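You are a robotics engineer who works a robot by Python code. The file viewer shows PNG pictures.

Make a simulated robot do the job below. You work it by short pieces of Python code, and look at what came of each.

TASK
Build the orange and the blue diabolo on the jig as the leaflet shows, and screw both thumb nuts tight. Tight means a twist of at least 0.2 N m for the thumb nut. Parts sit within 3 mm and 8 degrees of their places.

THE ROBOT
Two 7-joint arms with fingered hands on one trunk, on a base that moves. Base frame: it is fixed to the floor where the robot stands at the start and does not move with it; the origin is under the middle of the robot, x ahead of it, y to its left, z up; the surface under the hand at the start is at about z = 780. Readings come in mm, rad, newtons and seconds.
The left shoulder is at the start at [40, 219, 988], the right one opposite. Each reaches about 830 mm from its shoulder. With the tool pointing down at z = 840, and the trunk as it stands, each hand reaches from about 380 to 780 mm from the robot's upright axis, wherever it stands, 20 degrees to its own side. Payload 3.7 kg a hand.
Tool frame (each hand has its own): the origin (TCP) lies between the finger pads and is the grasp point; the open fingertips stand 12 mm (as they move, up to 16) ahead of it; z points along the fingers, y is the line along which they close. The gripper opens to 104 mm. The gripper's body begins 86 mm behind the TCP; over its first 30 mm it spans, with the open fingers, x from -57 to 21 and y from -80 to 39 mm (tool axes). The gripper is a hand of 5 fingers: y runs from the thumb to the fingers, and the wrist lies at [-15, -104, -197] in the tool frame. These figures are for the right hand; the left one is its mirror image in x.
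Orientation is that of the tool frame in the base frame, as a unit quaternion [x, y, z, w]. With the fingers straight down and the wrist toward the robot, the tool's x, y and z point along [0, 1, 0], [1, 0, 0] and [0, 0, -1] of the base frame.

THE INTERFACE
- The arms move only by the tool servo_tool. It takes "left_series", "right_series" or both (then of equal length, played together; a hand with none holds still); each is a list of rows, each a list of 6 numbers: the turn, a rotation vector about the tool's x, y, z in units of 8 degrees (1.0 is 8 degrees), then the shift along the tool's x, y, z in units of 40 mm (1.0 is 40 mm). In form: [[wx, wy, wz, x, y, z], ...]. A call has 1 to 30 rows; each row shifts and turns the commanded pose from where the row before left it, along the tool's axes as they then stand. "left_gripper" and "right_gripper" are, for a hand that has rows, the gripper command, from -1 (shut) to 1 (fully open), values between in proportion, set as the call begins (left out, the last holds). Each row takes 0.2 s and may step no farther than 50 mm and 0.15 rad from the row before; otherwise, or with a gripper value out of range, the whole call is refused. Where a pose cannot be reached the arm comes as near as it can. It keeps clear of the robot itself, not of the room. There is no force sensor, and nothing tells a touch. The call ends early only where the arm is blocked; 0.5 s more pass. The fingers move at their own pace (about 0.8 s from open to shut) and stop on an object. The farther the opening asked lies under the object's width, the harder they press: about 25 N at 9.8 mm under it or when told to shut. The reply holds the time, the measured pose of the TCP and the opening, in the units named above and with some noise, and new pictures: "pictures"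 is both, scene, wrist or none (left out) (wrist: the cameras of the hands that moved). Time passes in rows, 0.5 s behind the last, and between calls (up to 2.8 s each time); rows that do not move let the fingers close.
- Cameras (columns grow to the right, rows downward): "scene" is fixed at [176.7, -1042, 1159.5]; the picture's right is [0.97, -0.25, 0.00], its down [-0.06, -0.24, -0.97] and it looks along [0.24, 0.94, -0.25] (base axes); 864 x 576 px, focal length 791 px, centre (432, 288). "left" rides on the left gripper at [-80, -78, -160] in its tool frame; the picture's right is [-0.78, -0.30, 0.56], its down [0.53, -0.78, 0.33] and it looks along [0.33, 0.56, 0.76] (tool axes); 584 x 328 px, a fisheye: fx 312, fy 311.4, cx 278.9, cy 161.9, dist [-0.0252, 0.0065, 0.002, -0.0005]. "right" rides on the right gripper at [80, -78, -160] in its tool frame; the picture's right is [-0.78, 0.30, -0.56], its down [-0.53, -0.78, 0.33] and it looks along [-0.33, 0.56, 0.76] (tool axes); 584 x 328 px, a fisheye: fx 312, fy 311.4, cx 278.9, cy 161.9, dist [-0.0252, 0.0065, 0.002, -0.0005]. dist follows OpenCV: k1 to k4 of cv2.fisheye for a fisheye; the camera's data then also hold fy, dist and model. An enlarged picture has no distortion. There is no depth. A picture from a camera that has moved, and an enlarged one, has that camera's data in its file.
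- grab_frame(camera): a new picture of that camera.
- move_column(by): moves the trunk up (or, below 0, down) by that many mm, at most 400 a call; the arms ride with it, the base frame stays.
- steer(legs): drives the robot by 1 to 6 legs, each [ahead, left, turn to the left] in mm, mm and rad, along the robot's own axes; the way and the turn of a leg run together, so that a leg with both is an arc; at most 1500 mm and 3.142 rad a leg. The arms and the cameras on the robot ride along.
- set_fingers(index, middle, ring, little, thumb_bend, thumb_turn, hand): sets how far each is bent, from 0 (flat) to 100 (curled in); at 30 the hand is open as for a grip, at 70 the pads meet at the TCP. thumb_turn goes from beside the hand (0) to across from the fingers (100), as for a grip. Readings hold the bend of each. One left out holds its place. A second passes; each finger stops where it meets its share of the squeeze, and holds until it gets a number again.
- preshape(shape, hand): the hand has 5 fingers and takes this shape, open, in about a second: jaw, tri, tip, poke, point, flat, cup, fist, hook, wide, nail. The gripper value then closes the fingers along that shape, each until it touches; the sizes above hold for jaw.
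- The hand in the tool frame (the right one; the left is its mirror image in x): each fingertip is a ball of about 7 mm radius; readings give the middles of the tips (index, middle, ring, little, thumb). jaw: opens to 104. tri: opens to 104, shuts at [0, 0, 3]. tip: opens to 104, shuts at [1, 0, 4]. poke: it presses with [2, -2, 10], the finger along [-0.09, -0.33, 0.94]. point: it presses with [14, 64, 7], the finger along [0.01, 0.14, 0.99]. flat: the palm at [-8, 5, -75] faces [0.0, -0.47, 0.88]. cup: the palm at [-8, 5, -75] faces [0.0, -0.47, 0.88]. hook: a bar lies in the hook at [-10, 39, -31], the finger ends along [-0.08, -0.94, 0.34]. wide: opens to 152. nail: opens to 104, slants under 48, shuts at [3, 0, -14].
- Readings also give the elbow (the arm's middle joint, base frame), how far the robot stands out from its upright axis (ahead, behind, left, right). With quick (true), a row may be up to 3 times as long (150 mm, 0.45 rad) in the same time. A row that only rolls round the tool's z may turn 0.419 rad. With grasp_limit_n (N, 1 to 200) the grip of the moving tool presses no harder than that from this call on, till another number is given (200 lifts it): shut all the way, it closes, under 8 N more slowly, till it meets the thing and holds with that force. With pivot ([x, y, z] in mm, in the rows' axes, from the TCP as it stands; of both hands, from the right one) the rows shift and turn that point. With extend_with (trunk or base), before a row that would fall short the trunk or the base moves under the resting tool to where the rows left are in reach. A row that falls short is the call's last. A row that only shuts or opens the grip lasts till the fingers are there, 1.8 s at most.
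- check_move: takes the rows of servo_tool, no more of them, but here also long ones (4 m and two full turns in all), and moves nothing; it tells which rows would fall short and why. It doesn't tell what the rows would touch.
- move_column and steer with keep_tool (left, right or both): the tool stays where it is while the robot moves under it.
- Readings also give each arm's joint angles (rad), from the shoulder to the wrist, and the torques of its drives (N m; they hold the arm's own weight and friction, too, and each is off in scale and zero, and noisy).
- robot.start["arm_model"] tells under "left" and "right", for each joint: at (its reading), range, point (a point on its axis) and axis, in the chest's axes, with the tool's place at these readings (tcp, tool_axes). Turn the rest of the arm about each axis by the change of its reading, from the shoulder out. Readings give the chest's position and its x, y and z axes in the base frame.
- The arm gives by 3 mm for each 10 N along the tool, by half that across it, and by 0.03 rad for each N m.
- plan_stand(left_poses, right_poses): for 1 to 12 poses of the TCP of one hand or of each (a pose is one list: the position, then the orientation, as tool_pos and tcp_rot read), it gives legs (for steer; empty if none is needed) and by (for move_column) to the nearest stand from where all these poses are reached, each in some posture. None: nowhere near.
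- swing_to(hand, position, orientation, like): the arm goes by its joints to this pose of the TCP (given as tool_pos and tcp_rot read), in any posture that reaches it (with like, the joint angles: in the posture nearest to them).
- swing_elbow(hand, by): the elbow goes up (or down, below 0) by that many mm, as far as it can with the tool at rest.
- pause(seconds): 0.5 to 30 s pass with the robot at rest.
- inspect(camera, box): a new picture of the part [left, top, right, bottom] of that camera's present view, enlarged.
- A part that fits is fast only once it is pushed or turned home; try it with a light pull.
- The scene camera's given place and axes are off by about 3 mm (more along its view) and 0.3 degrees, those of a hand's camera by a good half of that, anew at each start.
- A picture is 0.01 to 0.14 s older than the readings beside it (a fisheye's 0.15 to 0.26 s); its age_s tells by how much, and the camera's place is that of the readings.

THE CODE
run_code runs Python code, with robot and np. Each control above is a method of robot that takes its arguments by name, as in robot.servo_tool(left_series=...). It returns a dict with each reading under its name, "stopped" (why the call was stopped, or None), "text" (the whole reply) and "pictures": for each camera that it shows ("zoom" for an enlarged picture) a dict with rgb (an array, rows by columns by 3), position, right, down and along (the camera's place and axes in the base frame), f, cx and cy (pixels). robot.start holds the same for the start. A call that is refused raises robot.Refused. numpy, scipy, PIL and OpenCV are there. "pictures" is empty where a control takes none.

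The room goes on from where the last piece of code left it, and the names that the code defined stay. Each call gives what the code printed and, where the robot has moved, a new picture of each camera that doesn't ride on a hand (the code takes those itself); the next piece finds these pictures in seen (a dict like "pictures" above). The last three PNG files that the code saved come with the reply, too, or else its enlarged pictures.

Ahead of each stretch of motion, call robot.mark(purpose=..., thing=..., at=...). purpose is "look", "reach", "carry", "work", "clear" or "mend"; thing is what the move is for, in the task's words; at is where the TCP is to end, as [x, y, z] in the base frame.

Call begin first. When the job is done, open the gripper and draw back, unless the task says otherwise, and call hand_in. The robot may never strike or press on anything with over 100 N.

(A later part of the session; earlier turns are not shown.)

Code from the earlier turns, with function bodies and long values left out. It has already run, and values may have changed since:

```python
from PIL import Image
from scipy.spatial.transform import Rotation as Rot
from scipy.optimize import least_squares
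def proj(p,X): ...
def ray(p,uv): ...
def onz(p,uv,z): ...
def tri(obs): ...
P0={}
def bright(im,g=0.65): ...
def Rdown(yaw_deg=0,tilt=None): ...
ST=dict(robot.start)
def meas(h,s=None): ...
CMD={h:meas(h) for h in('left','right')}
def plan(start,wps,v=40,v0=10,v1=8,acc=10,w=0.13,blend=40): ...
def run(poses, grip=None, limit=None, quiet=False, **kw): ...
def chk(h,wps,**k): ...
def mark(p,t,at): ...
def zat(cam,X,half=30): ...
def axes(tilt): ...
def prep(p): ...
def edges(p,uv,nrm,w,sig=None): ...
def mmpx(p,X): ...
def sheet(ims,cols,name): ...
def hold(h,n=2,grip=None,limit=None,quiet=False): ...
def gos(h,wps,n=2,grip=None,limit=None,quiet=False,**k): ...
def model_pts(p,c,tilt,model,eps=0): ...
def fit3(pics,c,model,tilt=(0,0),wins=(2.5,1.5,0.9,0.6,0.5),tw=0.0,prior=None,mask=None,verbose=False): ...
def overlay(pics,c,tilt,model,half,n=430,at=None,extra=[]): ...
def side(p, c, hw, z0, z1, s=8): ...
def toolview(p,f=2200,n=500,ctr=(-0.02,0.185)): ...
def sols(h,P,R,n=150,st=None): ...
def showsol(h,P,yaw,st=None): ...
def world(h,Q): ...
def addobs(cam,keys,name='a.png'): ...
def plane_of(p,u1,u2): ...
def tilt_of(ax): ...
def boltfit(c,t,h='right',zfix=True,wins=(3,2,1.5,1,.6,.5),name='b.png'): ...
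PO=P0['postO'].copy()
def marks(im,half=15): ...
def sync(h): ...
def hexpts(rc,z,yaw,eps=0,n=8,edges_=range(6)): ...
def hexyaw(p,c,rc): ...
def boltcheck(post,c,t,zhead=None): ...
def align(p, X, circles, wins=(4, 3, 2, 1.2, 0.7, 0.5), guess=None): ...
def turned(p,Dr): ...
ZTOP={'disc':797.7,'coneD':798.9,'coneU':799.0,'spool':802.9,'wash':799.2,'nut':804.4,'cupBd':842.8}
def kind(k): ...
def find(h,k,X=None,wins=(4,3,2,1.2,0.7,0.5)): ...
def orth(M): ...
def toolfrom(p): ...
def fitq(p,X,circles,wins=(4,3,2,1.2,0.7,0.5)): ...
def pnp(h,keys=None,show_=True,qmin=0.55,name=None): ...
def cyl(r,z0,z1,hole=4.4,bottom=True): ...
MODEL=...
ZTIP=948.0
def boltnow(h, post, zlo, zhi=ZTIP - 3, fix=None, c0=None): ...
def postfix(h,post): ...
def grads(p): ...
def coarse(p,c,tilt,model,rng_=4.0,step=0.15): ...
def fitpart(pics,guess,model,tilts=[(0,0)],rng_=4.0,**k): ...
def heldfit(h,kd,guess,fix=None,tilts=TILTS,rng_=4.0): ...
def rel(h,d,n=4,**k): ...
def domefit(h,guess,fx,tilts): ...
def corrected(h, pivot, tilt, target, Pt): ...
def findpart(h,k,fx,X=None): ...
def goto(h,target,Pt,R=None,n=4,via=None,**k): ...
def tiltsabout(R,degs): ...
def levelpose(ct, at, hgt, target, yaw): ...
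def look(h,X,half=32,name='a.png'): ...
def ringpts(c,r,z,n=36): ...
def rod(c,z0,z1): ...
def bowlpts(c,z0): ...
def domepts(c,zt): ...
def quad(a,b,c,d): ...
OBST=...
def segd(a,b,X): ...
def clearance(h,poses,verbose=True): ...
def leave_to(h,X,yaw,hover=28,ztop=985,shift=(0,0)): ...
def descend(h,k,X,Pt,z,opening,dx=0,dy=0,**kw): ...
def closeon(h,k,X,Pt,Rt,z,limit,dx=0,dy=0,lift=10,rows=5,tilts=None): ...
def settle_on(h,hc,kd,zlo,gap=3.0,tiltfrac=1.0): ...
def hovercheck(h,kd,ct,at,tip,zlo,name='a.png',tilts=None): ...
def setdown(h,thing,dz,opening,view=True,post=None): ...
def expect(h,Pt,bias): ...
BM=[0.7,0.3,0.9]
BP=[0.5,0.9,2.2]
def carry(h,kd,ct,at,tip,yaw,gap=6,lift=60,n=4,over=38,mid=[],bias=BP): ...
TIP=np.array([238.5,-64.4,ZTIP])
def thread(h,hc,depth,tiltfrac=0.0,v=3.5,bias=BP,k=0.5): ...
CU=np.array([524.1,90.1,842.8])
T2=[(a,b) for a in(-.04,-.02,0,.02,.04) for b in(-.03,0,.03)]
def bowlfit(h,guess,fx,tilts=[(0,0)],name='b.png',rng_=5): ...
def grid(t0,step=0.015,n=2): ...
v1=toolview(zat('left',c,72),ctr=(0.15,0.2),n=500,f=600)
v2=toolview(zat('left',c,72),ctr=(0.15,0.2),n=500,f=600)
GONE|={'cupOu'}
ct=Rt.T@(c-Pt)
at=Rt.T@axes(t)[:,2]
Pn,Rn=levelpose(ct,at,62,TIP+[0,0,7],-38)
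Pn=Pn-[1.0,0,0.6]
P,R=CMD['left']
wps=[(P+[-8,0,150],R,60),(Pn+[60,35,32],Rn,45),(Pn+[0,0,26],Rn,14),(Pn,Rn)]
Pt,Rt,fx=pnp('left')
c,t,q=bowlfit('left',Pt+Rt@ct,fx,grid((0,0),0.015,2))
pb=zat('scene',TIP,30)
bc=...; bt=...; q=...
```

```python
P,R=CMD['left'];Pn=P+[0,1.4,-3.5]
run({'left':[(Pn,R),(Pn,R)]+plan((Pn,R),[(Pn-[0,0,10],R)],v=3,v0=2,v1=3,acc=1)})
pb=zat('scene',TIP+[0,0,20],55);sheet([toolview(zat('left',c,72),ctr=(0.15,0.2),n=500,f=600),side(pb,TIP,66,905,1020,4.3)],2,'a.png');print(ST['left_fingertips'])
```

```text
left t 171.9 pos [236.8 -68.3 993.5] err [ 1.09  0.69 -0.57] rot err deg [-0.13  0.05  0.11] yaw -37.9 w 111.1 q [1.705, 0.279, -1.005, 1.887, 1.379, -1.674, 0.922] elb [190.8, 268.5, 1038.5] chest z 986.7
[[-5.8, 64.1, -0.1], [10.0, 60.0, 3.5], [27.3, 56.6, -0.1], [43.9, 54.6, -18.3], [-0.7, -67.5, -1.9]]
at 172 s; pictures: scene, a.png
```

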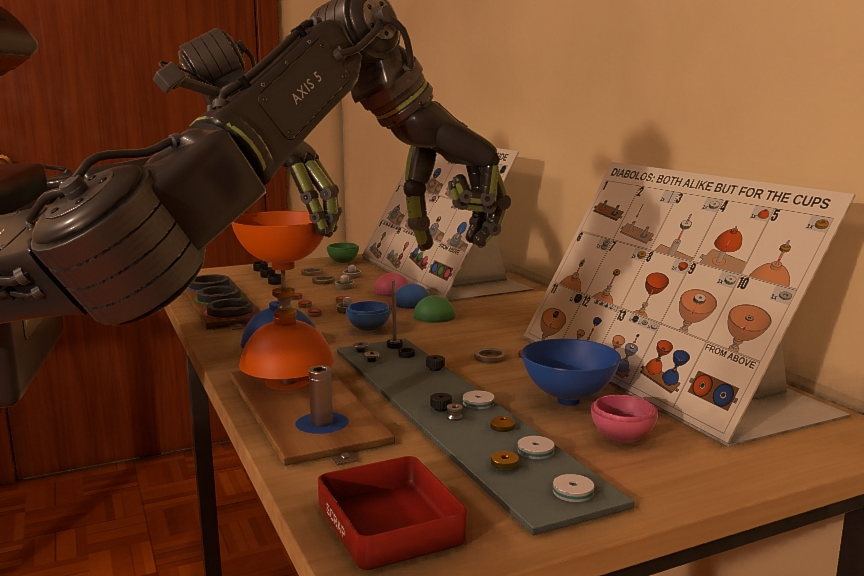

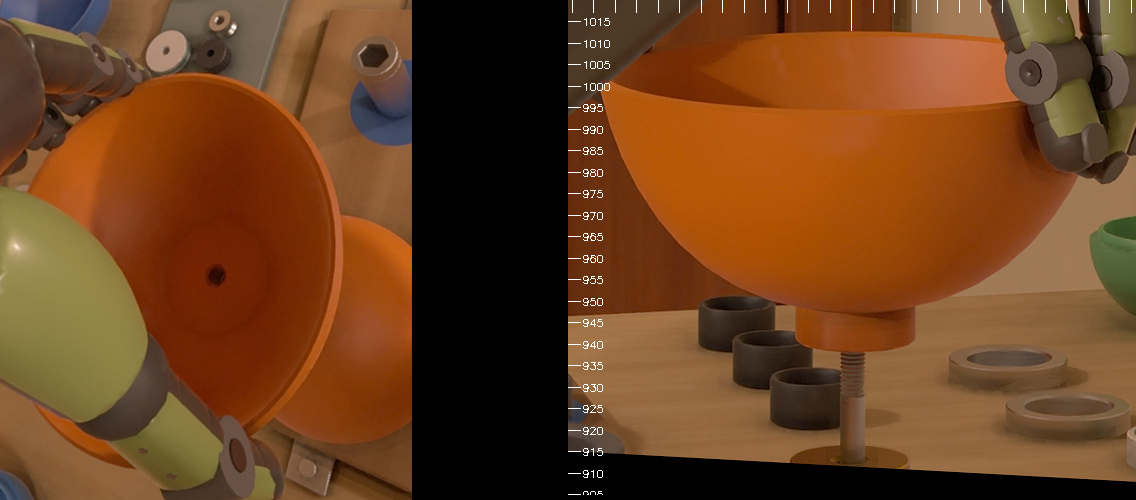

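```python
rel('left',[0,0,-28],n=0,v=12,v0=4,v1=3,acc=4)
mark('clear','orange cup (mouth up)',CMD['left'][0]+[0,0,60])
hold('left',2,grip=142)
pb=zat('scene',TIP+[0,0,-10],65);sheet([bright(zat('left',TIP,45)['rgb']),side(pb,TIP,66,870,1000,4.5)],2,'a.png');print(ST['left_fingertips'])
```

```text
left t 173.2 pos [235.9 -70.1 966.5] err [ 0.19 -1.11  0.43] rot err deg [-0.08 -0.05  0.11] yaw -37.9 w 111.2 q [1.653, 0.295, -1.035, 1.939, 1.332, -1.646, 0.941] elb [193.2, 274.3, 1024.1] chest z 986.7
left t 174.5 pos [236.1 -69.  966.8] err [ 0.39 -0.01  0.73] rot err deg [-0.14  0.04 -0.15] yaw -38.1 w 142.0 q [1.653, 0.293, -1.037, 1.941, 1.332, -1.648, 0.944] elb [193.2, 274.3, 1024.1] chest z 986.7
[[-5.4, 77.6, -9.8], [11.1, 78.2, -9.3], [27.8, 78.4, -11.9], [44.6, 73.6, -33.1], [-0.2, -78.8, -10.4]]
at 175 s; pictures: scene, a.png
```

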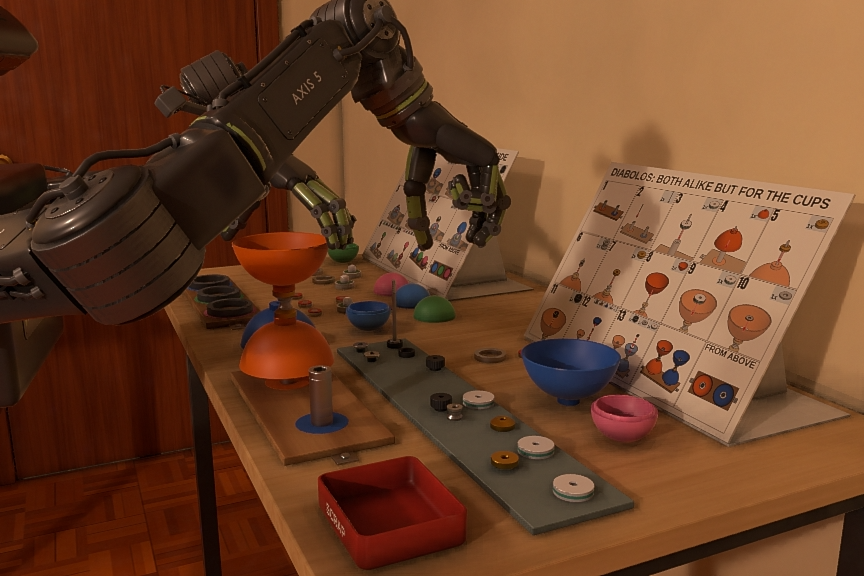

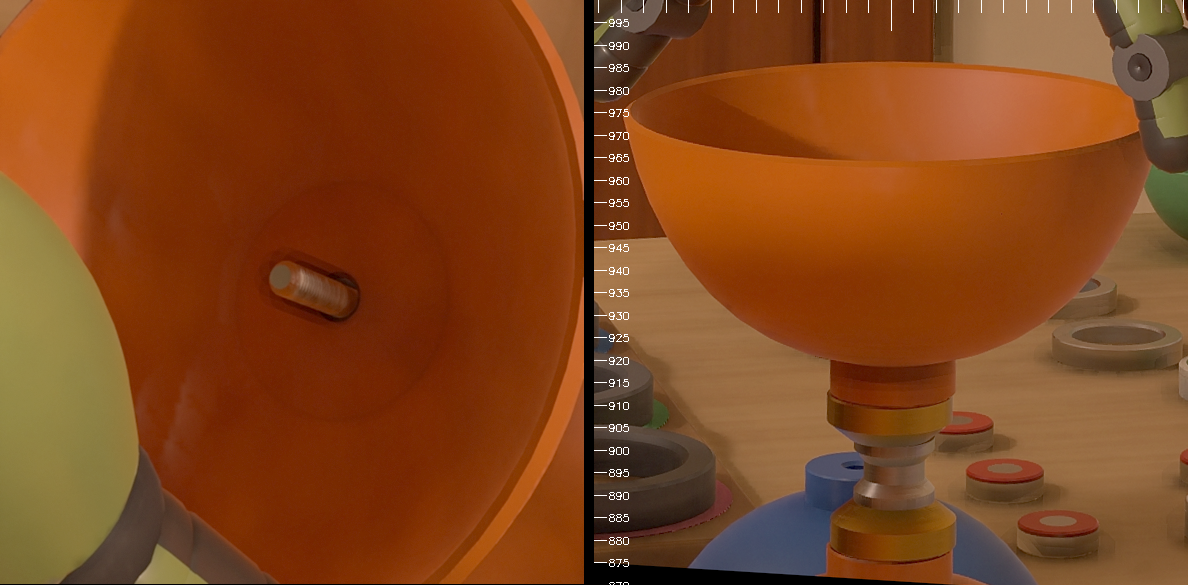

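```python
Pt,Rt,fx=pnp('left');c,t,q=bowlfit('left',np.r_[TIP[:2],975],fx,grid((0,0),0.01,1));print(c,np.degrees(t),q)
RIM={'O':(c.copy(),t.copy())}
M_tip=[dict(t='c',r=2.0,z=0,n=24),dict(t='s',r=2.85,z0=-19,z1=-2,n=20),dict(t='c',r=4.3,z=-21,n=24,arc='near')]
def tipfit(h,tip,fx,name='a.png'):
    p=fx(zat(h,tip-[0,0,8],22));u,s=coarse(p,tip,(0,0),M_tip,3,0.1)
    c,t,q=fit3([p],onz(p,u,tip[2]),M_tip,prior=[.02,.02,100,100,100],wins=(0.7,.5,.4));print('tip',c,q)
    return c,overlay([p],c,t,M_tip,18,at=c-[0,0,8])[0]
tp,im=tipfit('left',TIP,fx);Image.fromarray(im).save('a.png')
```

```text
pnp ['disc2', 'disc3', 'coneD2', 'spool2', 'nut2'] true TCP [237.48 -69.48 967.12] -cmd [ 1.77 -0.49  1.05] sd [0.92 0.54 1.14] rot [-0.01  0.05 -0.05] res 0.15279678628741067
[238.95 -61.89 975.45] [-0.29  0.07] [0.2, 0.35, np.float64(0.12)]
tip [238.99 -63.25 948.  ] [0.83]
at 175 s; pictures: b.png, a.png
```

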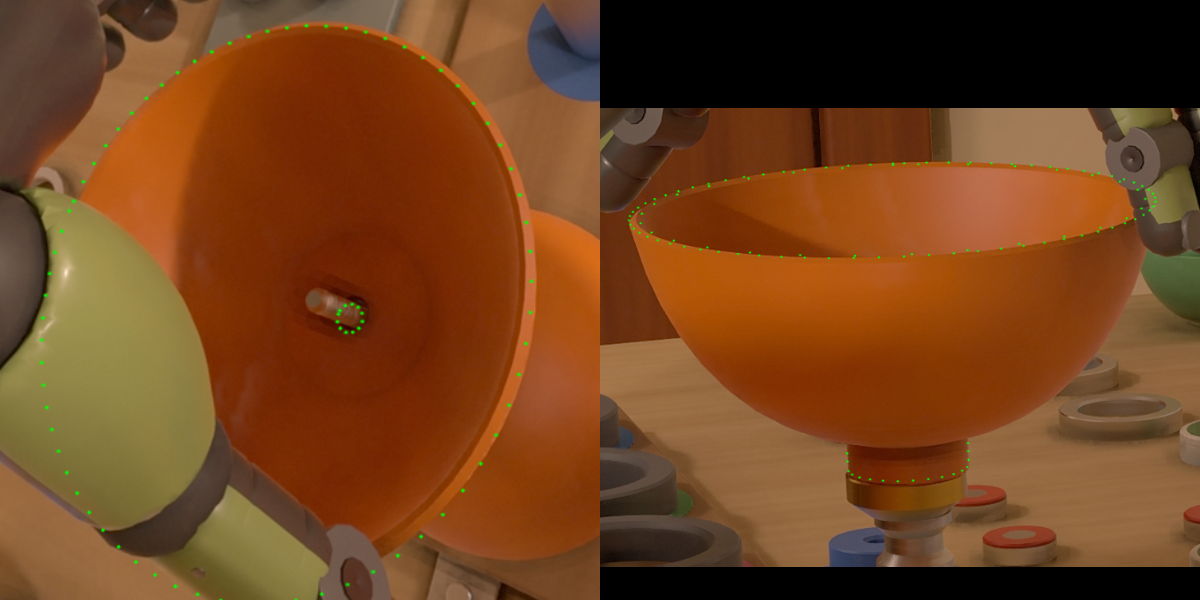

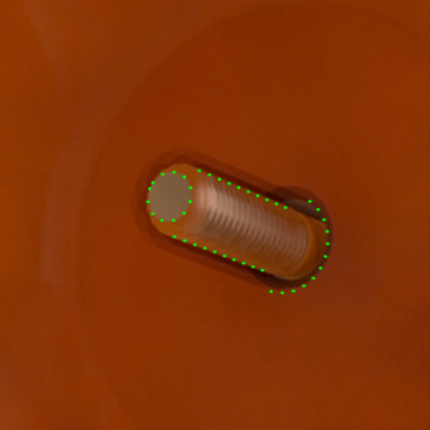

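```python
MODEL['bowl']=[dict(t='c',r=60,z=0,n=140),dict(t='c',r=57.6,z=0,n=100),dict(t='c',r=3.6,z=-48,n=24,cam='hand'),dict(t='c',r=14,z=-62,arc='near',n=24,cam='scene'),dict(t='s',r=14,z0=-61,z1=-57,n=5,cam='scene')]
OBST['bowlO']=bowlpts(PO,913)
X=np.r_[P0['disc2'][:2],ZTOP['disc']]
mark('reach','white disc',X)
sync('left');sync('right');Pl,Rl=CMD['left']
pl_=plan(CMD['left'],[(Pl+[0,0,50],Rl,20),([330,30,1020],Rdown(-55)),([410,130,960],Rdown(-70))],v=36,v0=8)
Rp=Rdown(-18)
pr=plan(CMD['right'],[(X+[0,-10,90],Rp),(X+[0,0,22],Rp)],v=34,v0=8,v1=5,acc=7)
clearance('left',pl_);clearance('right',pr)
pr=[CMD['right']]*2+pr+[pr[-1]]*4
run({'left':pl_,'right':pr},grip={'right':50})
Pt,Rt,fx=pnp('right')
X,ims=findpart('right','disc2',fx);sheet(ims,3,'b.png');print('in tool',Rt.T@(X-Pt))
```

```text
clearance [(('base', 'bowlO'), 74), (('base', 'boltO'), 108), (('fore', 'bowlO'), 138), (('cam', 'bowlO'), 146)] elbow [171. 342. 993.] q [ 1.55  0.52 -0.87  1.17  1.63 -1.65 -0.54]
clearance [(('fore', 'bowlO'), 59), (('base', 'bowlO'), 65), (('stalk', 'bowlO'), 84), (('cam', 'bowlO'), 85)] elbow [ 163. -399.  991.] q [ 1.57  0.59 -1.48  1.53  0.96 -1.46  1.26]
left t 178.6 pos [411.7 130.6 961.4] err [1.7 0.6 1.4] rot err deg [ 0.23  0.04 -0.08] yaw -70.1 w 142.0 q [1.555, 0.513, -0.869, 1.168, 1.627, -1.658, -0.541] elb [169.7, 340.0, 995.7] chest z 987.9
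right t 178.6 pos [ 455.5 -193.4  817.5] err [ 0.69 -0.27 -2.2 ] rot err deg [-0.03 -0.16  0.02] yaw -18.0 w 47.9 q [1.576, 0.592, -1.485, 1.536, 0.956, -1.454, 1.267] elb [161.5, -398.9, 991.7] chest z 987.9
pnp ['disc2'] true TCP [ 456.31 -193.33  818.98] -cmd [ 1.5  -0.2  -0.72] sd [0.52 0.96 1.71] rot [ 0.   -0.01 -0.  ] res 0.010131097531143496
disc2 two-view [ 455.03 -193.63  797.97] [ 0.2  -0.41] [0.8, 0.62, 0.3] hand only [ 455.23 -193.81  797.7 ] [0.8] vs map [ 0.42 -0.68]
in tool [-0.76 -0.94 21.28]
at 179 s; pictures: scene, b.png
```

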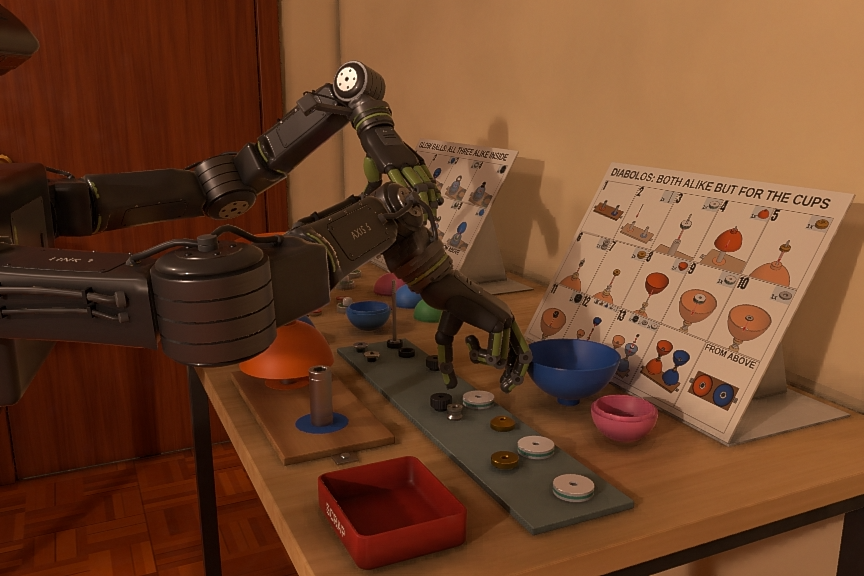

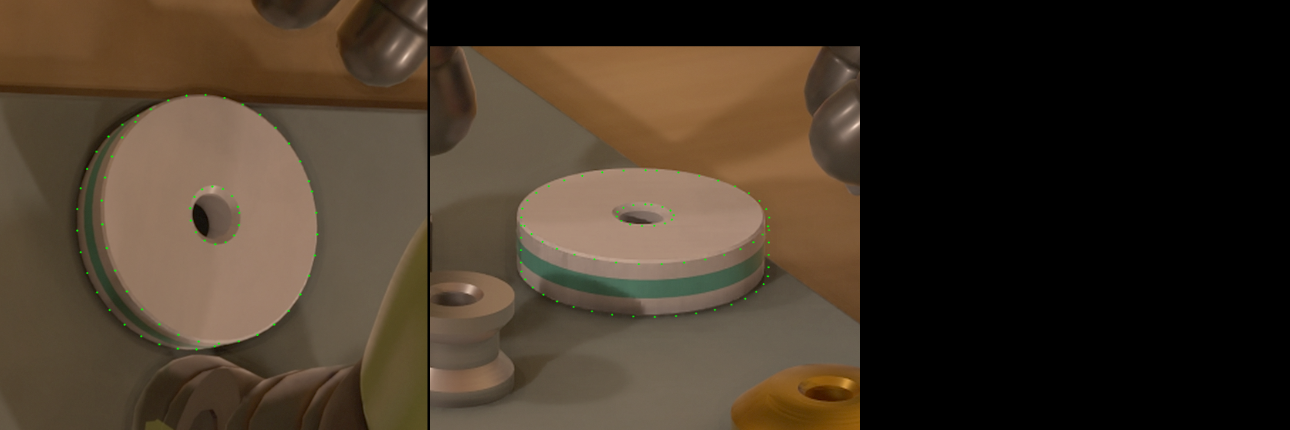

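```python
X,Pt,Rt=descend('right','disc2',np.r_[(X[:2]+P0['disc2'][:2])/2,797.7],expect('right',Pt,BM),799.7,46,dy=0.6)
```

```text
right t 180.5 pos [ 456.1 -194.2  800.2] err [ 1.53 -0.45  0.75] rot err deg [0.09 0.07 0.02] yaw -18.0 w 46.7 q [1.543, 0.595, -1.494, 1.532, 0.93, -1.428, 1.278] elb [162.2, -400.7, 980.2] chest z 987.9
pnp ['disc2', 'nut1'] true TCP [ 456.55 -194.95  801.56] -cmd [ 1.99 -1.19  2.11] sd [0.21 0.18 0.39] rot [-0.04 -0.02  0.22] res 0.057966607254968494
disc2 two-view [ 454.86 -193.67  798.04] [ 0.03 -0.61] [0.7, 0.7, 0.22] hand only [ 455.12 -193.89  797.7 ] [0.68] vs map [ 0.31 -0.76]
in tool [ 0.56 -1.68  3.86] [[8.0, 29.6, 3.6], [-8.9, 29.6, 3.1], [-24.4, -7.1, -55.5], [-38.1, -7.3, -62.2], [0.2, -31.2, 3.5]]
at 181 s; pictures: scene, b.png
```

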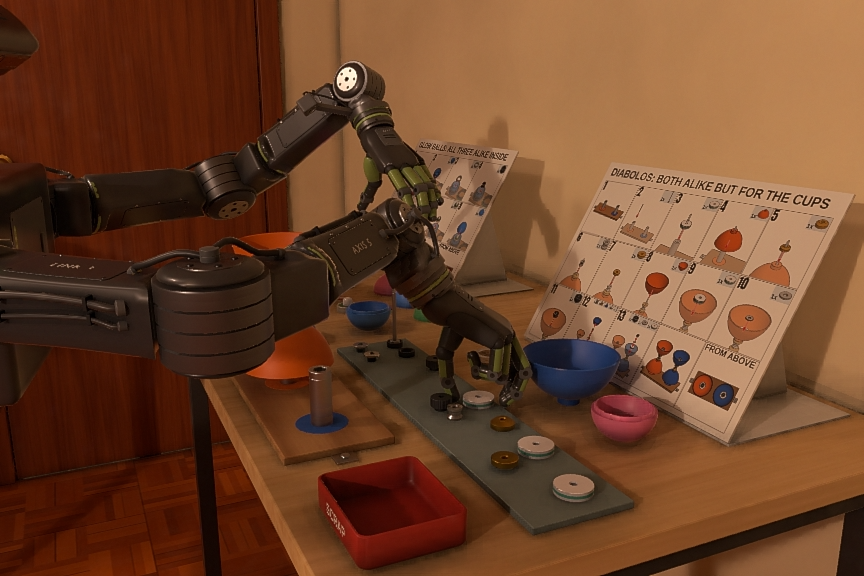

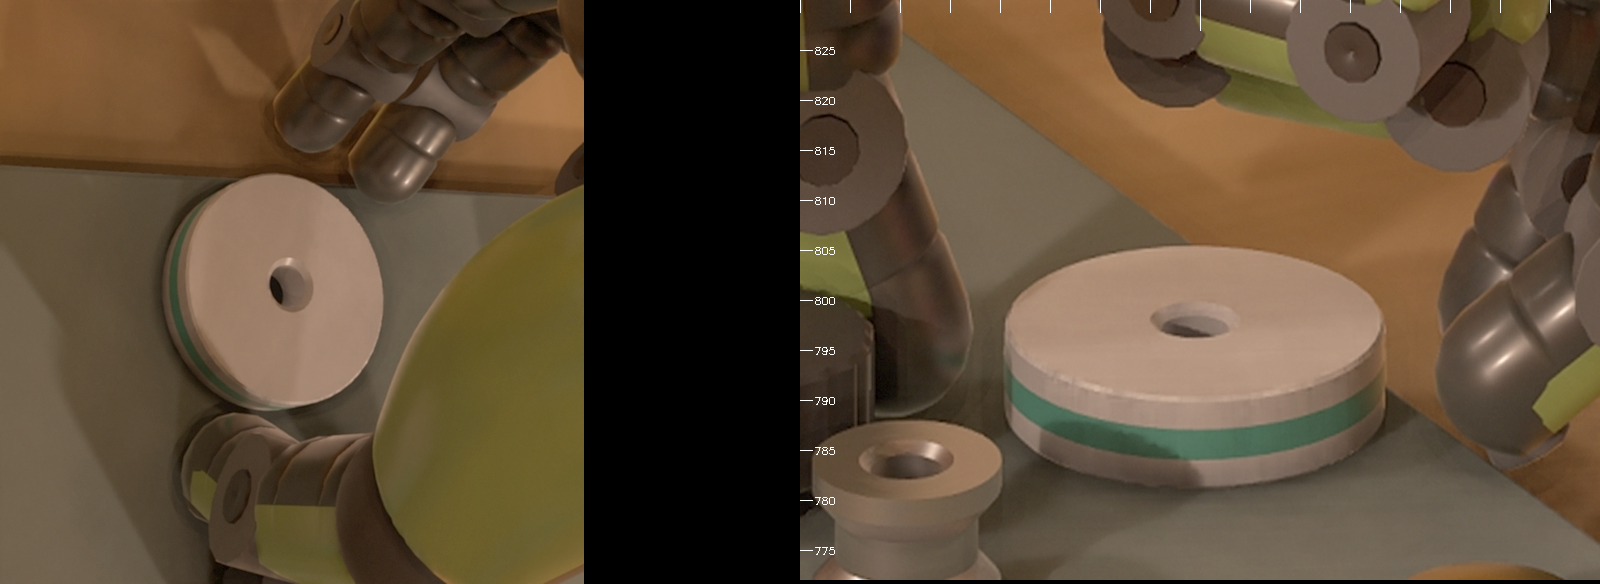

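```python
ct,at=closeon('right','disc2',X,Pt,Rt,Pt[2],8,dx=-0.3,dy=0.6)
```

```text
right t 182.0 pos [ 452.9 -193.1  799.8] err [-0.71  0.07  0.35] rot err deg [0.   0.   0.02] yaw -18.0 w 32.1 q [1.543, 0.595, -1.494, 1.541, 0.929, -1.431, 1.283] elb [162.2, -400.7, 980.2] chest z 987.9
[[9.0, 19.6, 4.1], [-9.2, 20.5, 2.7], [-24.9, -7.0, -59.0], [-36.0, -8.0, -63.4], [0.1, -25.7, 3.1]]
right t 183.5 pos [ 454.4 -193.7  809.5] err [ 0.79 -0.53  0.05] rot err deg [-0.03 -0.16  0.02] yaw -18.0 w 29.3 q [1.557, 0.593, -1.484, 1.541, 0.939, -1.447, 1.276] elb [161.4, -397.2, 984.9] chest z 987.9
[[9.0, 19.6, 4.1], [-9.4, 20.6, 4.4], [-25.3, -5.3, -65.3], [-37.1, -5.6, -69.8], [-0.8, -26.3, 3.0]]
pnp ['nut1', 'nut2'] true TCP [ 455.52 -193.1   809.36] -cmd [ 1.91  0.07 -0.09] sd [0.19 0.2  0.44] rot [-0.03 -0.01  0.19] res 0.04666624067380365
disc2 [ 452.44 -191.32  806.31] [-3.73  1.44] [0.63, 0.62, 0.05] in tool [ 0.75 -3.47  3.05] axis in tool [3.95 0.28]
at 184 s; pictures: scene, a.png
```

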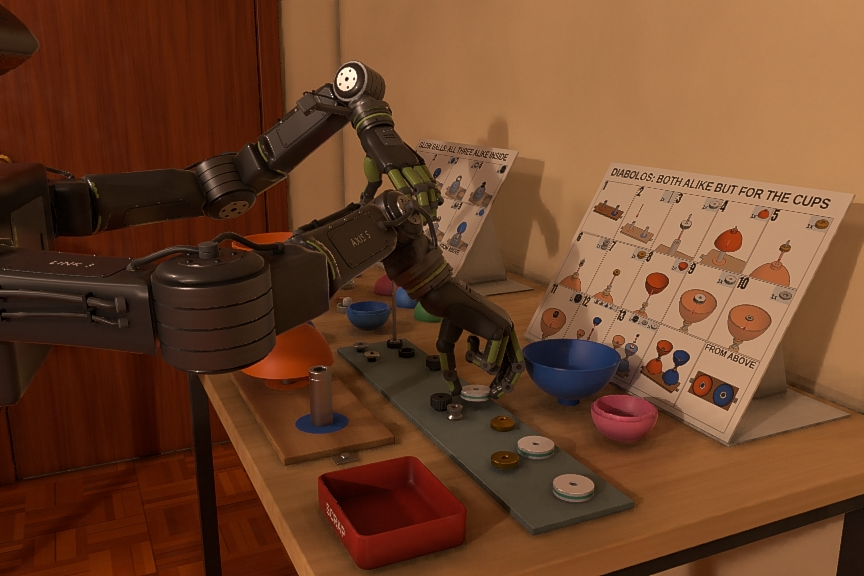

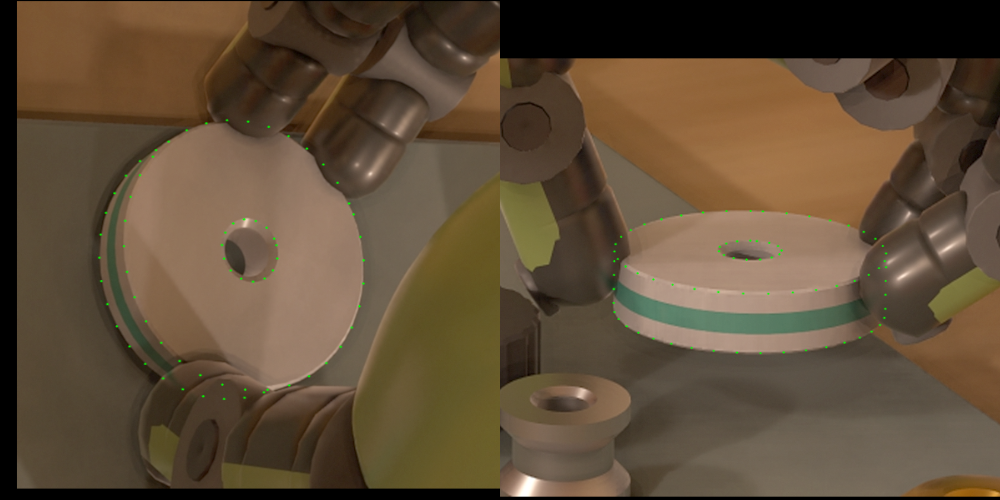

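```python
def recheck(h,kd,ct,at,rows=5):
    hold(h,rows,quiet=True);Pt,Rt,fx=pnp(h,show_=False);t0=tilt_of(Rt@at)
    c,t,q,pa,pb=heldfit(h,kd,Pt+Rt@ct,fx,tilts=grid(t0,0.03,1))
    ct=Rt.T@(c-Pt);at=Rt.T@axes(t)[:,2];print(c,np.degrees(t),q,'in tool',ct,'axis in tool',np.degrees(at[:2]),ST[h+'_fingertips'])
    sheet(overlay([pa,pb],c,t,MODEL[kd],MODEL[kd][0]['r']+16,n=500),2,'a.png');return ct,at
ct,at=recheck('right','disc',ct,at)
```

```text
[ 452.35 -191.14  806.05] [-3.69  1.55] [0.66, 0.63, 0.0] in tool [ 0.73 -3.4   3.18] axis in tool [3.94 0.39] [[9.0, 19.6, 4.1], [-9.4, 20.6, 4.4], [-25.3, -5.3, -65.3], [-37.1, -5.6, -69.8], [-0.8, -26.3, 3.0]]
at 185 s; pictures: scene, a.png
```

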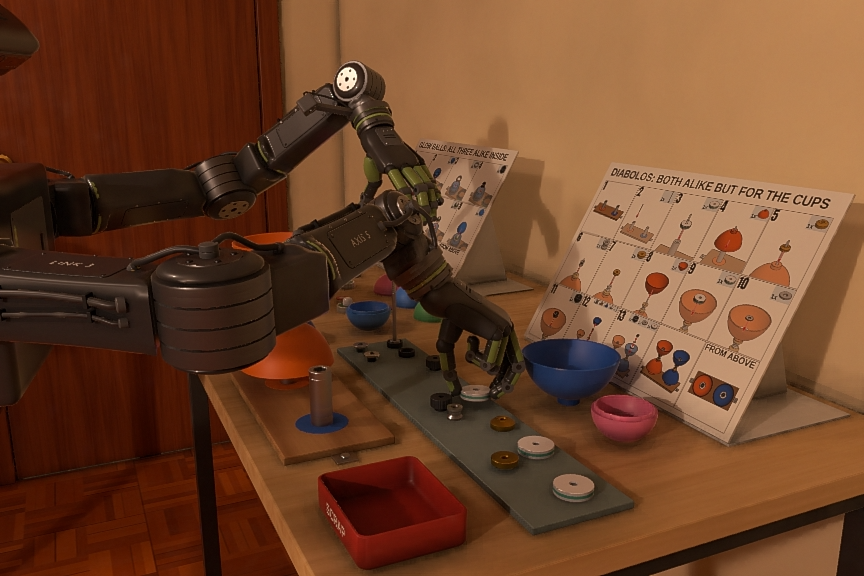

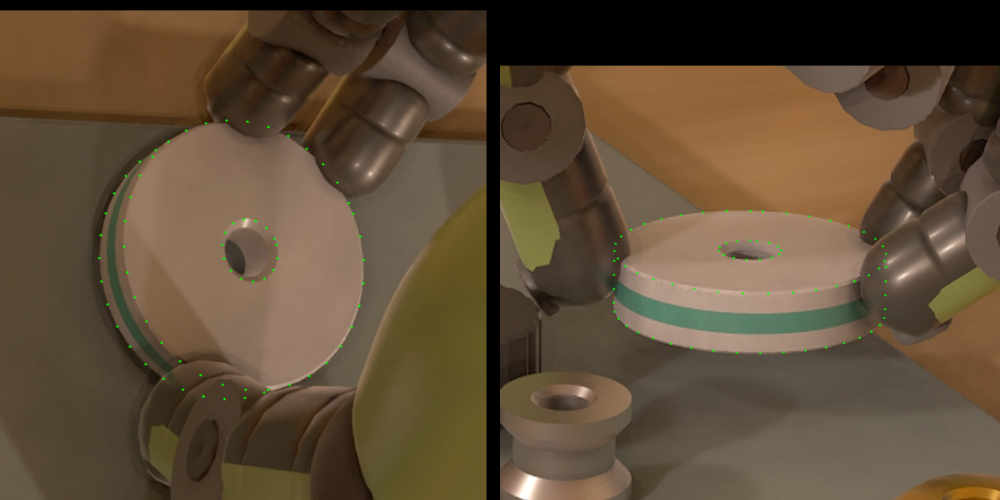

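```python
TIP=np.array([238.8,-63.9,ZTIP])
mark('carry','white disc',np.r_[TIP[:2],954])
carry('right','disc',ct,at,TIP,25,gap=30,over=30,lift=90,mid=[([385,-155,1010],Rdown(10))])
def camfix(h,refs,p0,prior_t=1.5,prior_r=0.003):
    # refs: list of (picture, centre, tilt, model) of things whose place is known; returns the true tool pose and a picture fixer
    Pc,Rc=toolfrom(p0);Pm=(Pc+meas(h)[0]+CMD[h][0]+BP)/3
    def mk(x):
        Rr=Rot.from_rotvec(x[:3])
        def fix(p):
            q=turned(p,Rr.as_matrix());q['position']=Pc+x[3:]+Rr.apply(p['position']-Pc);return q
        return fix
    x=np.zeros(6);x[3:]=Pm-Pc
    for p,*_ in refs: prep(p);grads(p)
    p,c,t,m=refs[0];q=mk(x)(p);u,s=coarse(q,c,t,m,4,0.2);d=ray(q,u);X=q['position']+d*((c-q['position'])@d);x[3:]+=c-X
    for w in(1.5,1.0,0.7,0.5,0.4):
        D=[]
        for p,c,t,m in refs:
            q=mk(x)(p);M=model_pts(q,c,t,m);uv=proj(q,M);tn=proj(q,model_pts(q,c,t,m,1))-uv;tn/=np.linalg.norm(tn,axis=1)[:,None]+1e-12;nr=np.c_[tn[:,1],-tn[:,0]];s=mmpx(q,c)
            o,st=edges(q,uv,nr,max(2,w*s));D.append((p,M,uv+o[:,None]*nr,nr,np.sqrt(np.clip((st-0.7)/4,0,1)),s))
        f=lambda x:np.concatenate([wt*((proj(mk(x)(p),M)-E)*nr).sum(1)/s for p,M,E,nr,wt,s in D]+[x[:3]/prior_r*0.4,(Pc+x[3:]-Pm)/prior_t*0.4])
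        x=least_squares(f,x,loss='cauchy',f_scale=max(0.15,w/4),x_scale=[.005]*3+[1]*3).x
    Pt=Pc+x[3:];print('camfix true TCP',Pt,'-cmd',Pt-CMD[h][0],'rot',np.degrees(x[:3]))
    return Pt,Rot.from_rotvec(x[:3]).as_matrix()@Rc,mk(x)
M_rim=[dict(t='c',r=60,z=0,n=160),dict(t='c',r=57.6,z=0,n=160)]
Pt,Rt,fx=pnp('right')
c,t,q=bowlfit('right',np.r_[TIP[:2],975.2],fx,grid((0,0),0.01,1));print('bowl',c,np.degrees(t),q)
tp,im=tipfit('right',TIP,fx)
cd,td,q,pa,pb=heldfit('right','disc',Pt+Rt@ct,fx,tilts=grid((0,0),0.03,1));print('disc',cd,np.degrees(td),q,'in tool',Rt.T@(cd-Pt),'OFFSET',cd-9*axes(td)[:,2]-tp)
sheet([im]+overlay([pa,pb],cd,td,MODEL['disc'],34),3,'a.png')
```

```text
clearance [(('fore', 'bowlO'), 57), (('base', 'bowlO'), 63), (('stalk', 'bowlO'), 82), (('cam', 'bowlO'), 83)] elbow [ 148. -405. 1069.] q [ 1.84  0.61 -1.16  2.07  1.5  -1.58  1.08]
right t 189.2 pos [241.8 -64.3 987.3] err [ 0.04 -0.07 -0.64] rot err deg [-0.12  0.31  0.17] yaw 25.2 w 28.4 q [1.838, 0.604, -1.154, 2.059, 1.501, -1.588, 1.07] elb [146.0, -404.6, 1067.0] chest z 987.5
pnp ['wash1', 'cupBd'] true TCP [240.78 -64.23 990.28] -cmd [-0.98  0.01  2.34] sd [0.91 0.99 0.87] rot [ 0.08 -0.02 -0.05] res 0.05892375814576667
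bowl [238.09 -64.92 975.54] [-0.5  -0.45] [0.22, 0.28, np.float64(0.11)]
tip [238.27 -64.47 948.  ] [0.41]
disc [238.61 -64.88 985.33] [-0.05  1.63] [0.64, 0.54, 0.07] in tool [-0.02 -2.26  4.96] OFFSET [ 0.08 -0.42 28.33]
at 189 s; pictures: scene, b.png, a.png
```

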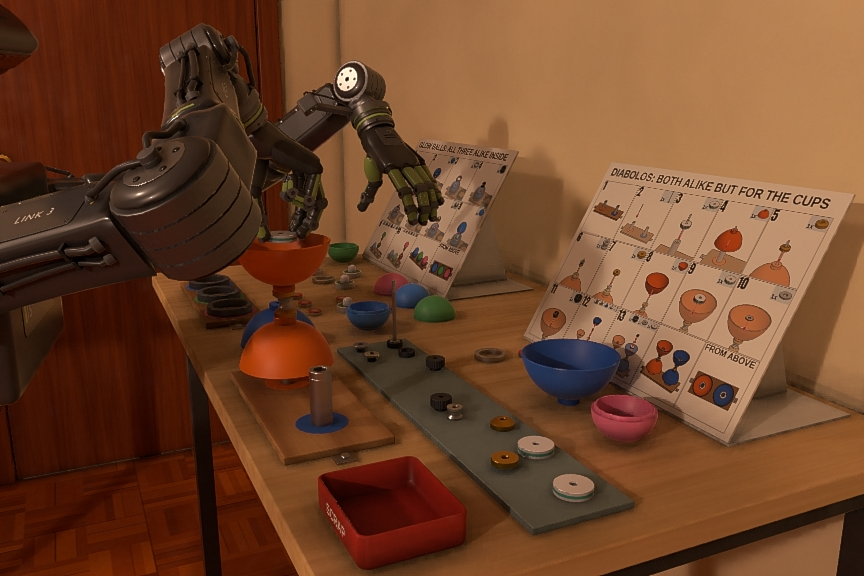

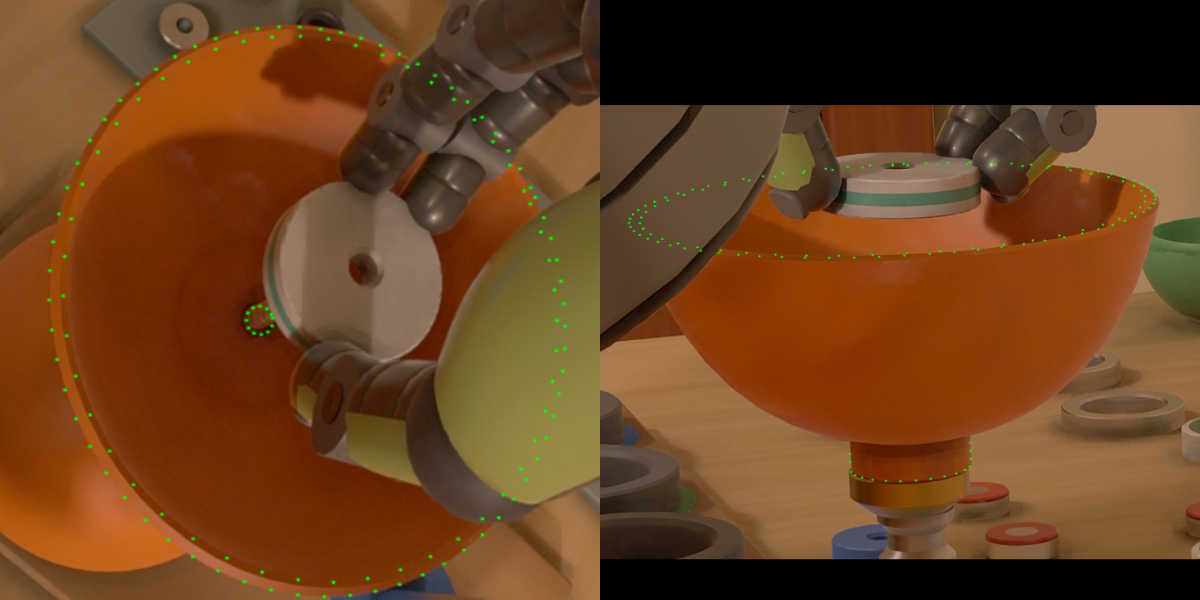

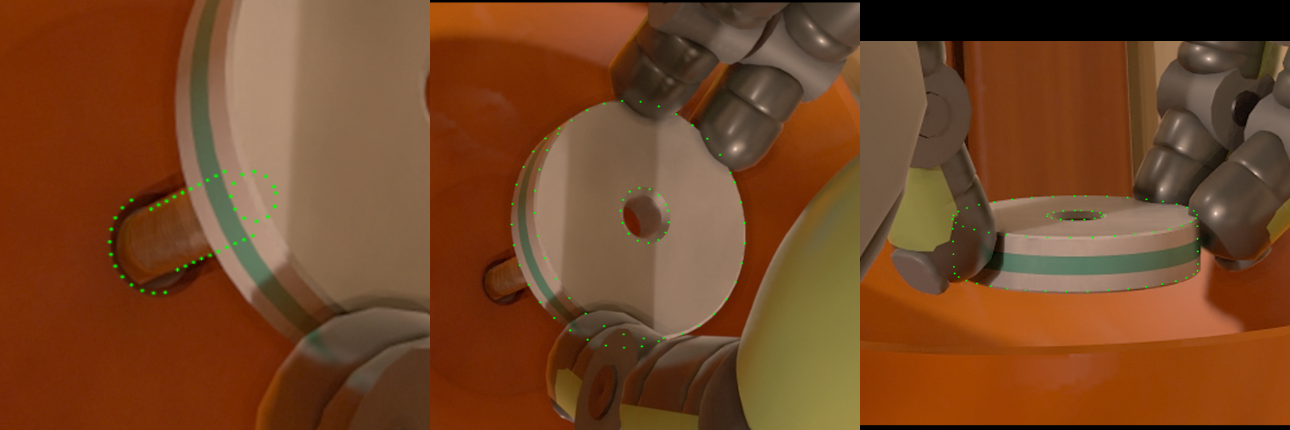

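```python
import inspect as _ins
Pt,Rt,fx=pnp('right')
rimg=np.array([238.6,-64.3,975.])
pa=fx(zat('right',rimg-[0,0,5],75));pb=zat('scene',rimg-[0,0,8],50)
rc,rt,q=fit3([pa,pb],rimg,M_rim,wins=(2.5,1.5,1,.6,.5));print('rim',rc,np.degrees(rt),q)
tp,im=tipfit('right',np.array([238.3,-64.4,948.]),fx)
c,t,q,pc,pd=heldfit('right','disc',cd,fx,tilts=grid(td,0.02,1));print(c,np.degrees(t),q,'in tool',Rt.T@(c-Pt))
bot=c-9*axes(t)[:,2];print('offset',bot-tp,'tip-rim',tp-rc)
sheet(overlay([pa,pb],rc,rt,M_rim,70,n=430)+[im]+overlay([pc],c,t,MODEL['disc'],32,n=430),2,'a.png')
```

```text
pnp ['wash1', 'cupBd'] true TCP [240.77 -64.24 990.31] -cmd [-1.   -0.01  2.36] sd [0.91 0.99 0.87] rot [ 0.08 -0.02 -0.06] res 0.059776087904367614
rim [237.97 -64.82 975.91] [-0.27  0.02] [0.26, 0.23]
tip [234.79 -63.31 948.  ] [0.51]
[238.6  -64.94 985.32] [-0.03  1.65] [0.56, 0.6, 0.02] in tool [-0.07 -2.27  4.99]
offset [ 3.55 -1.63 28.32] tip-rim [ -3.18   1.51 -27.91]
at 189 s; pictures: a.png
```

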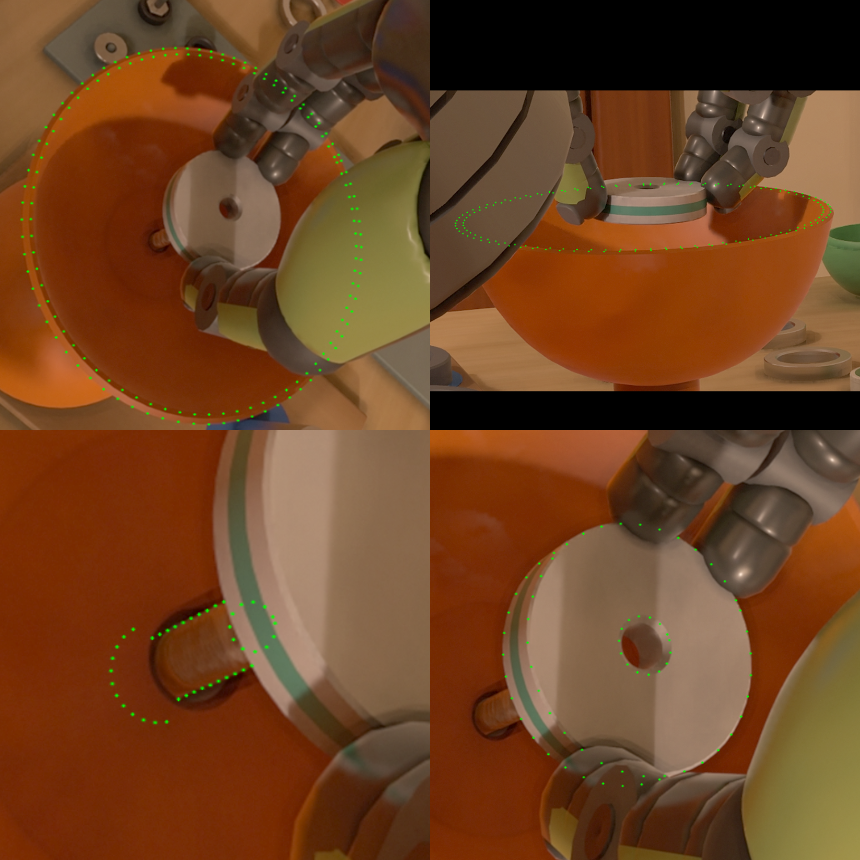

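```python
print(M_tip)
p=fx(zat('right',np.array([238.3,-64.4,935.]),16))
c1,t1,q1=fit3([p],np.array([238.3,-64.4,948.]),M_tip,prior=[.02,.02,100,100,100],wins=(1.0,0.7,.5,.4));print(c1,q1)
sheet([bright(overlay([p],c1,t1,M_tip,14,at=c1-[0,0,15],n=700)[0],0.6)],1,'a.png')
```

```text
[{'t': 'c', 'r': 2.0, 'z': 0, 'n': 24}, {'t': 's', 'r': 2.85, 'z0': -19, 'z1': -2, 'n': 20}, {'t': 'c', 'r': 4.3, 'z': -21, 'n': 24, 'arc': 'near'}]
[238.29 -64.45 948.  ] [0.42]
at 189 s; pictures: a.png
```

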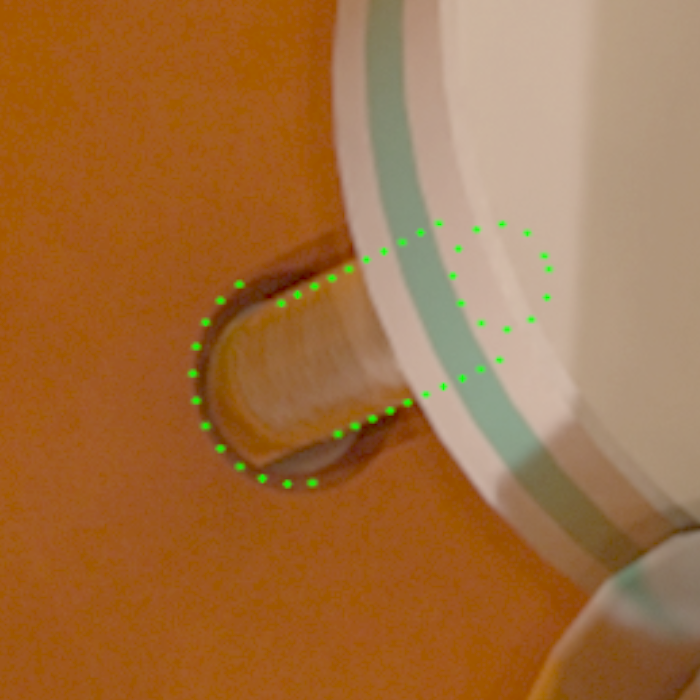

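```python
mark('carry','white disc',CMD['right'][0]+[-0.4,0.3,-34])
rel('right',[-0.4,0.3,-25],n=3,v=10,v0=5,v1=4,acc=3)
Pt2,Rt2,fx2=pnp('right')
pa=fx2(zat('right',rimg-[0,0,5],75));pb=zat('scene',rimg-[0,0,8],50)
rc2,rt2,q=fit3([pa,pb],rc,M_rim,tilt=rt,wins=(2.5,1.5,1,.6,.5));print('rim',rc2,np.degrees(rt2),q)
g=Pt2+Rt2@(Rt.T@(c-Pt))
p=fx2(zat('right',g,33));u,s=coarse(p,g,t,MODEL['disc'],3,0.1)
c2,t2,q2=fit3([p],onz(p,u,g[2]),MODEL['disc'],tilt=t,prior=[.02,.02,100,30,30],wins=(1,.7,.5));print('disc',g,c2,np.degrees(t2),q2,'in tool',Rt2.T@(c2-Pt2))
print('disc-rim now',c2-rc2,'before',c-rc, ST['right_fingertips'],ST['right_width'])
sheet(overlay([pa,pb],rc2,rt2,M_rim,70,n=500)+overlay([p],c2,t2,MODEL['disc'],32,n=500),3,'a.png')
```

```text
right t 190.9 pos [240.  -63.5 963.3] err [-1.36  0.43  0.36] rot err deg [-0.12  0.31  0.17] yaw 25.2 w 28.5 q [1.791, 0.616, -1.178, 2.11, 1.45, -1.56, 1.094] elb [148.5, -407.4, 1055.1] chest z 987.5
pnp ['wash1', 'cupBd'] true TCP [240.52 -62.78 965.05] -cmd [-0.84  1.15  2.1 ] sd [0.84 0.92 0.84] rot [ 0.07 -0.04 -0.05] res 0.03305021927002372
rim [237.79 -65.17 975.89] [0.05 0.25] [0.28, 0.22]
disc [238.35 -63.47 960.06] [238.26 -63.45 960.06] [-0.17  1.49] [0.6] in tool [-0.01 -2.35  4.99]
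disc-rim now [  0.47   1.72 -15.83] before [ 0.62 -0.12  9.4 ] [[8.4, 19.7, 3.9], [-9.4, 20.6, 4.4], [-25.3, -5.3, -65.3], [-37.1, -5.6, -69.8], [-0.8, -26.3, 3.0]] 28.5
at 191 s; pictures: scene, a.png
```

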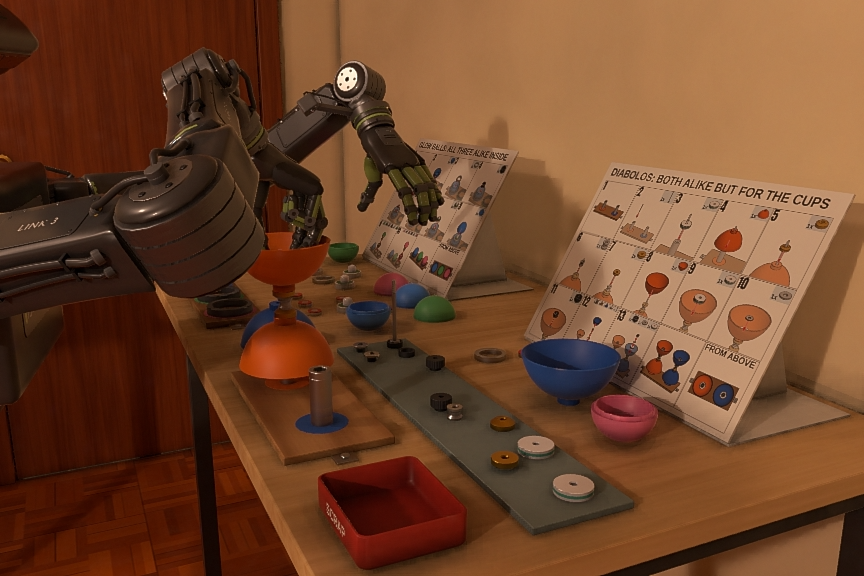

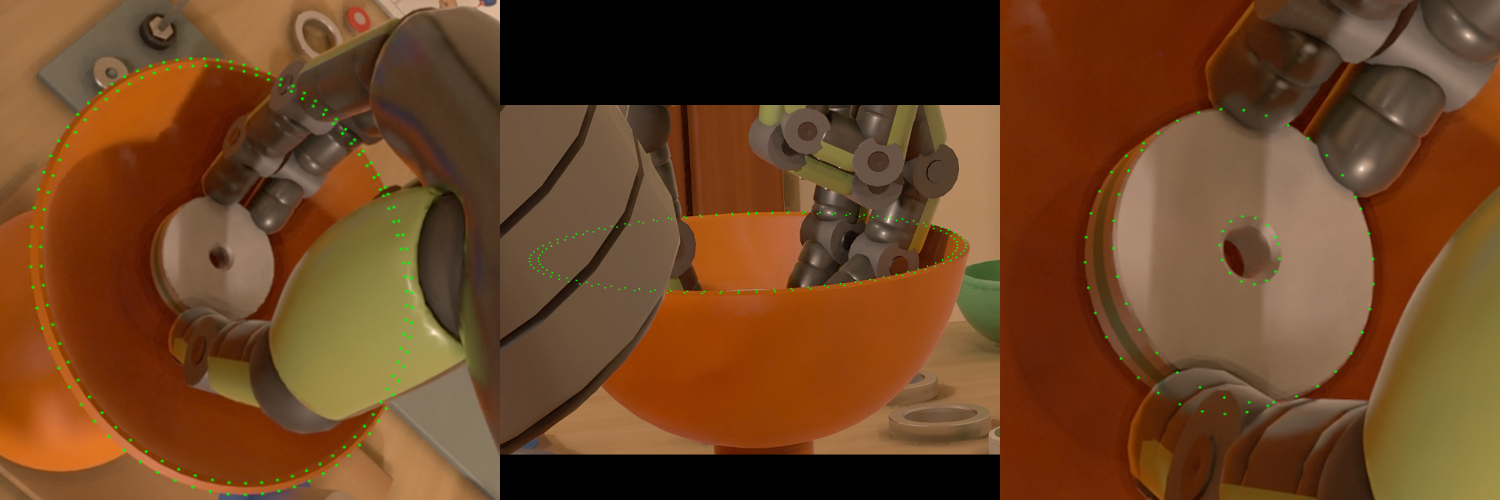

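```python
h='right';P,R=CMD[h];Pn=P+[-0.1,-1.1,-0.5]
ps=[(Pn,R),(Pn,R)]+plan((Pn,R),[(Pn-[0,0,8.5],R)],v=3.5,v0=2,v1=3,acc=1)
run({h:ps+[ps[-1]]})
Pt2,Rt2,fx2=pnp('right')
pa=fx2(zat('right',rimg-[0,0,5],75));pb=zat('scene',rimg-[0,0,8],50)
rc3,rt3,q=fit3([pa,pb],rc,M_rim,tilt=rt,wins=(2.5,1.5,1,.6,.5));print('rim',rc3,np.degrees(rt3),q)
g=Pt2+Rt2@(Rt.T@(c-Pt))
p=fx2(zat('right',g,33));u,s=coarse(p,g,t,MODEL['disc'],3,0.1)
c3,t3,q2=fit3([p],onz(p,u,g[2]),MODEL['disc'],tilt=t,prior=[.02,.02,100,30,30],wins=(1,.7,.5));print('disc',g,c3,np.degrees(t3),q2,'in tool',Rt2.T@(c3-Pt2))
print('disc-rim now',c3-rc3, ST['right_fingertips'],ST['right_width'])
sheet(overlay([pa,pb],rc3,rt3,M_rim,70,n=500)+overlay([p],c3,t3,MODEL['disc'],32,n=500),3,'a.png')
```

```text
right t 192.4 pos [240.1 -65.6 954.2] err [-1.16 -0.57  0.26] rot err deg [-0.12  0.31  0.17] yaw 25.2 w 28.5 q [1.784, 0.635, -1.203, 2.131, 1.436, -1.534, 1.1] elb [144.9, -411.8, 1053.1] chest z 988.1
pnp ['cupBd'] true TCP [241.6  -64.24 955.4 ] -cmd [0.34 0.8  1.46] sd [1.11 1.28 1.72] rot [ 0.11 -0.03 -0.05] res 0.013568997953200324
rim [237.69 -65.24 975.89] [0.32 0.63] [0.27, 0.23]
disc [239.45 -64.94 950.41] [239.36 -64.83 950.41] [-0.03  1.3 ] [0.6] in tool [ 0.07 -2.3   5.  ]
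disc-rim now [  1.67   0.41 -25.47] [[8.4, 19.7, 3.9], [-9.4, 20.6, 4.4], [-25.3, -5.3, -65.3], [-37.1, -5.6, -69.8], [-0.8, -26.3, 3.0]] 28.5
at 192 s; pictures: scene, a.png
```

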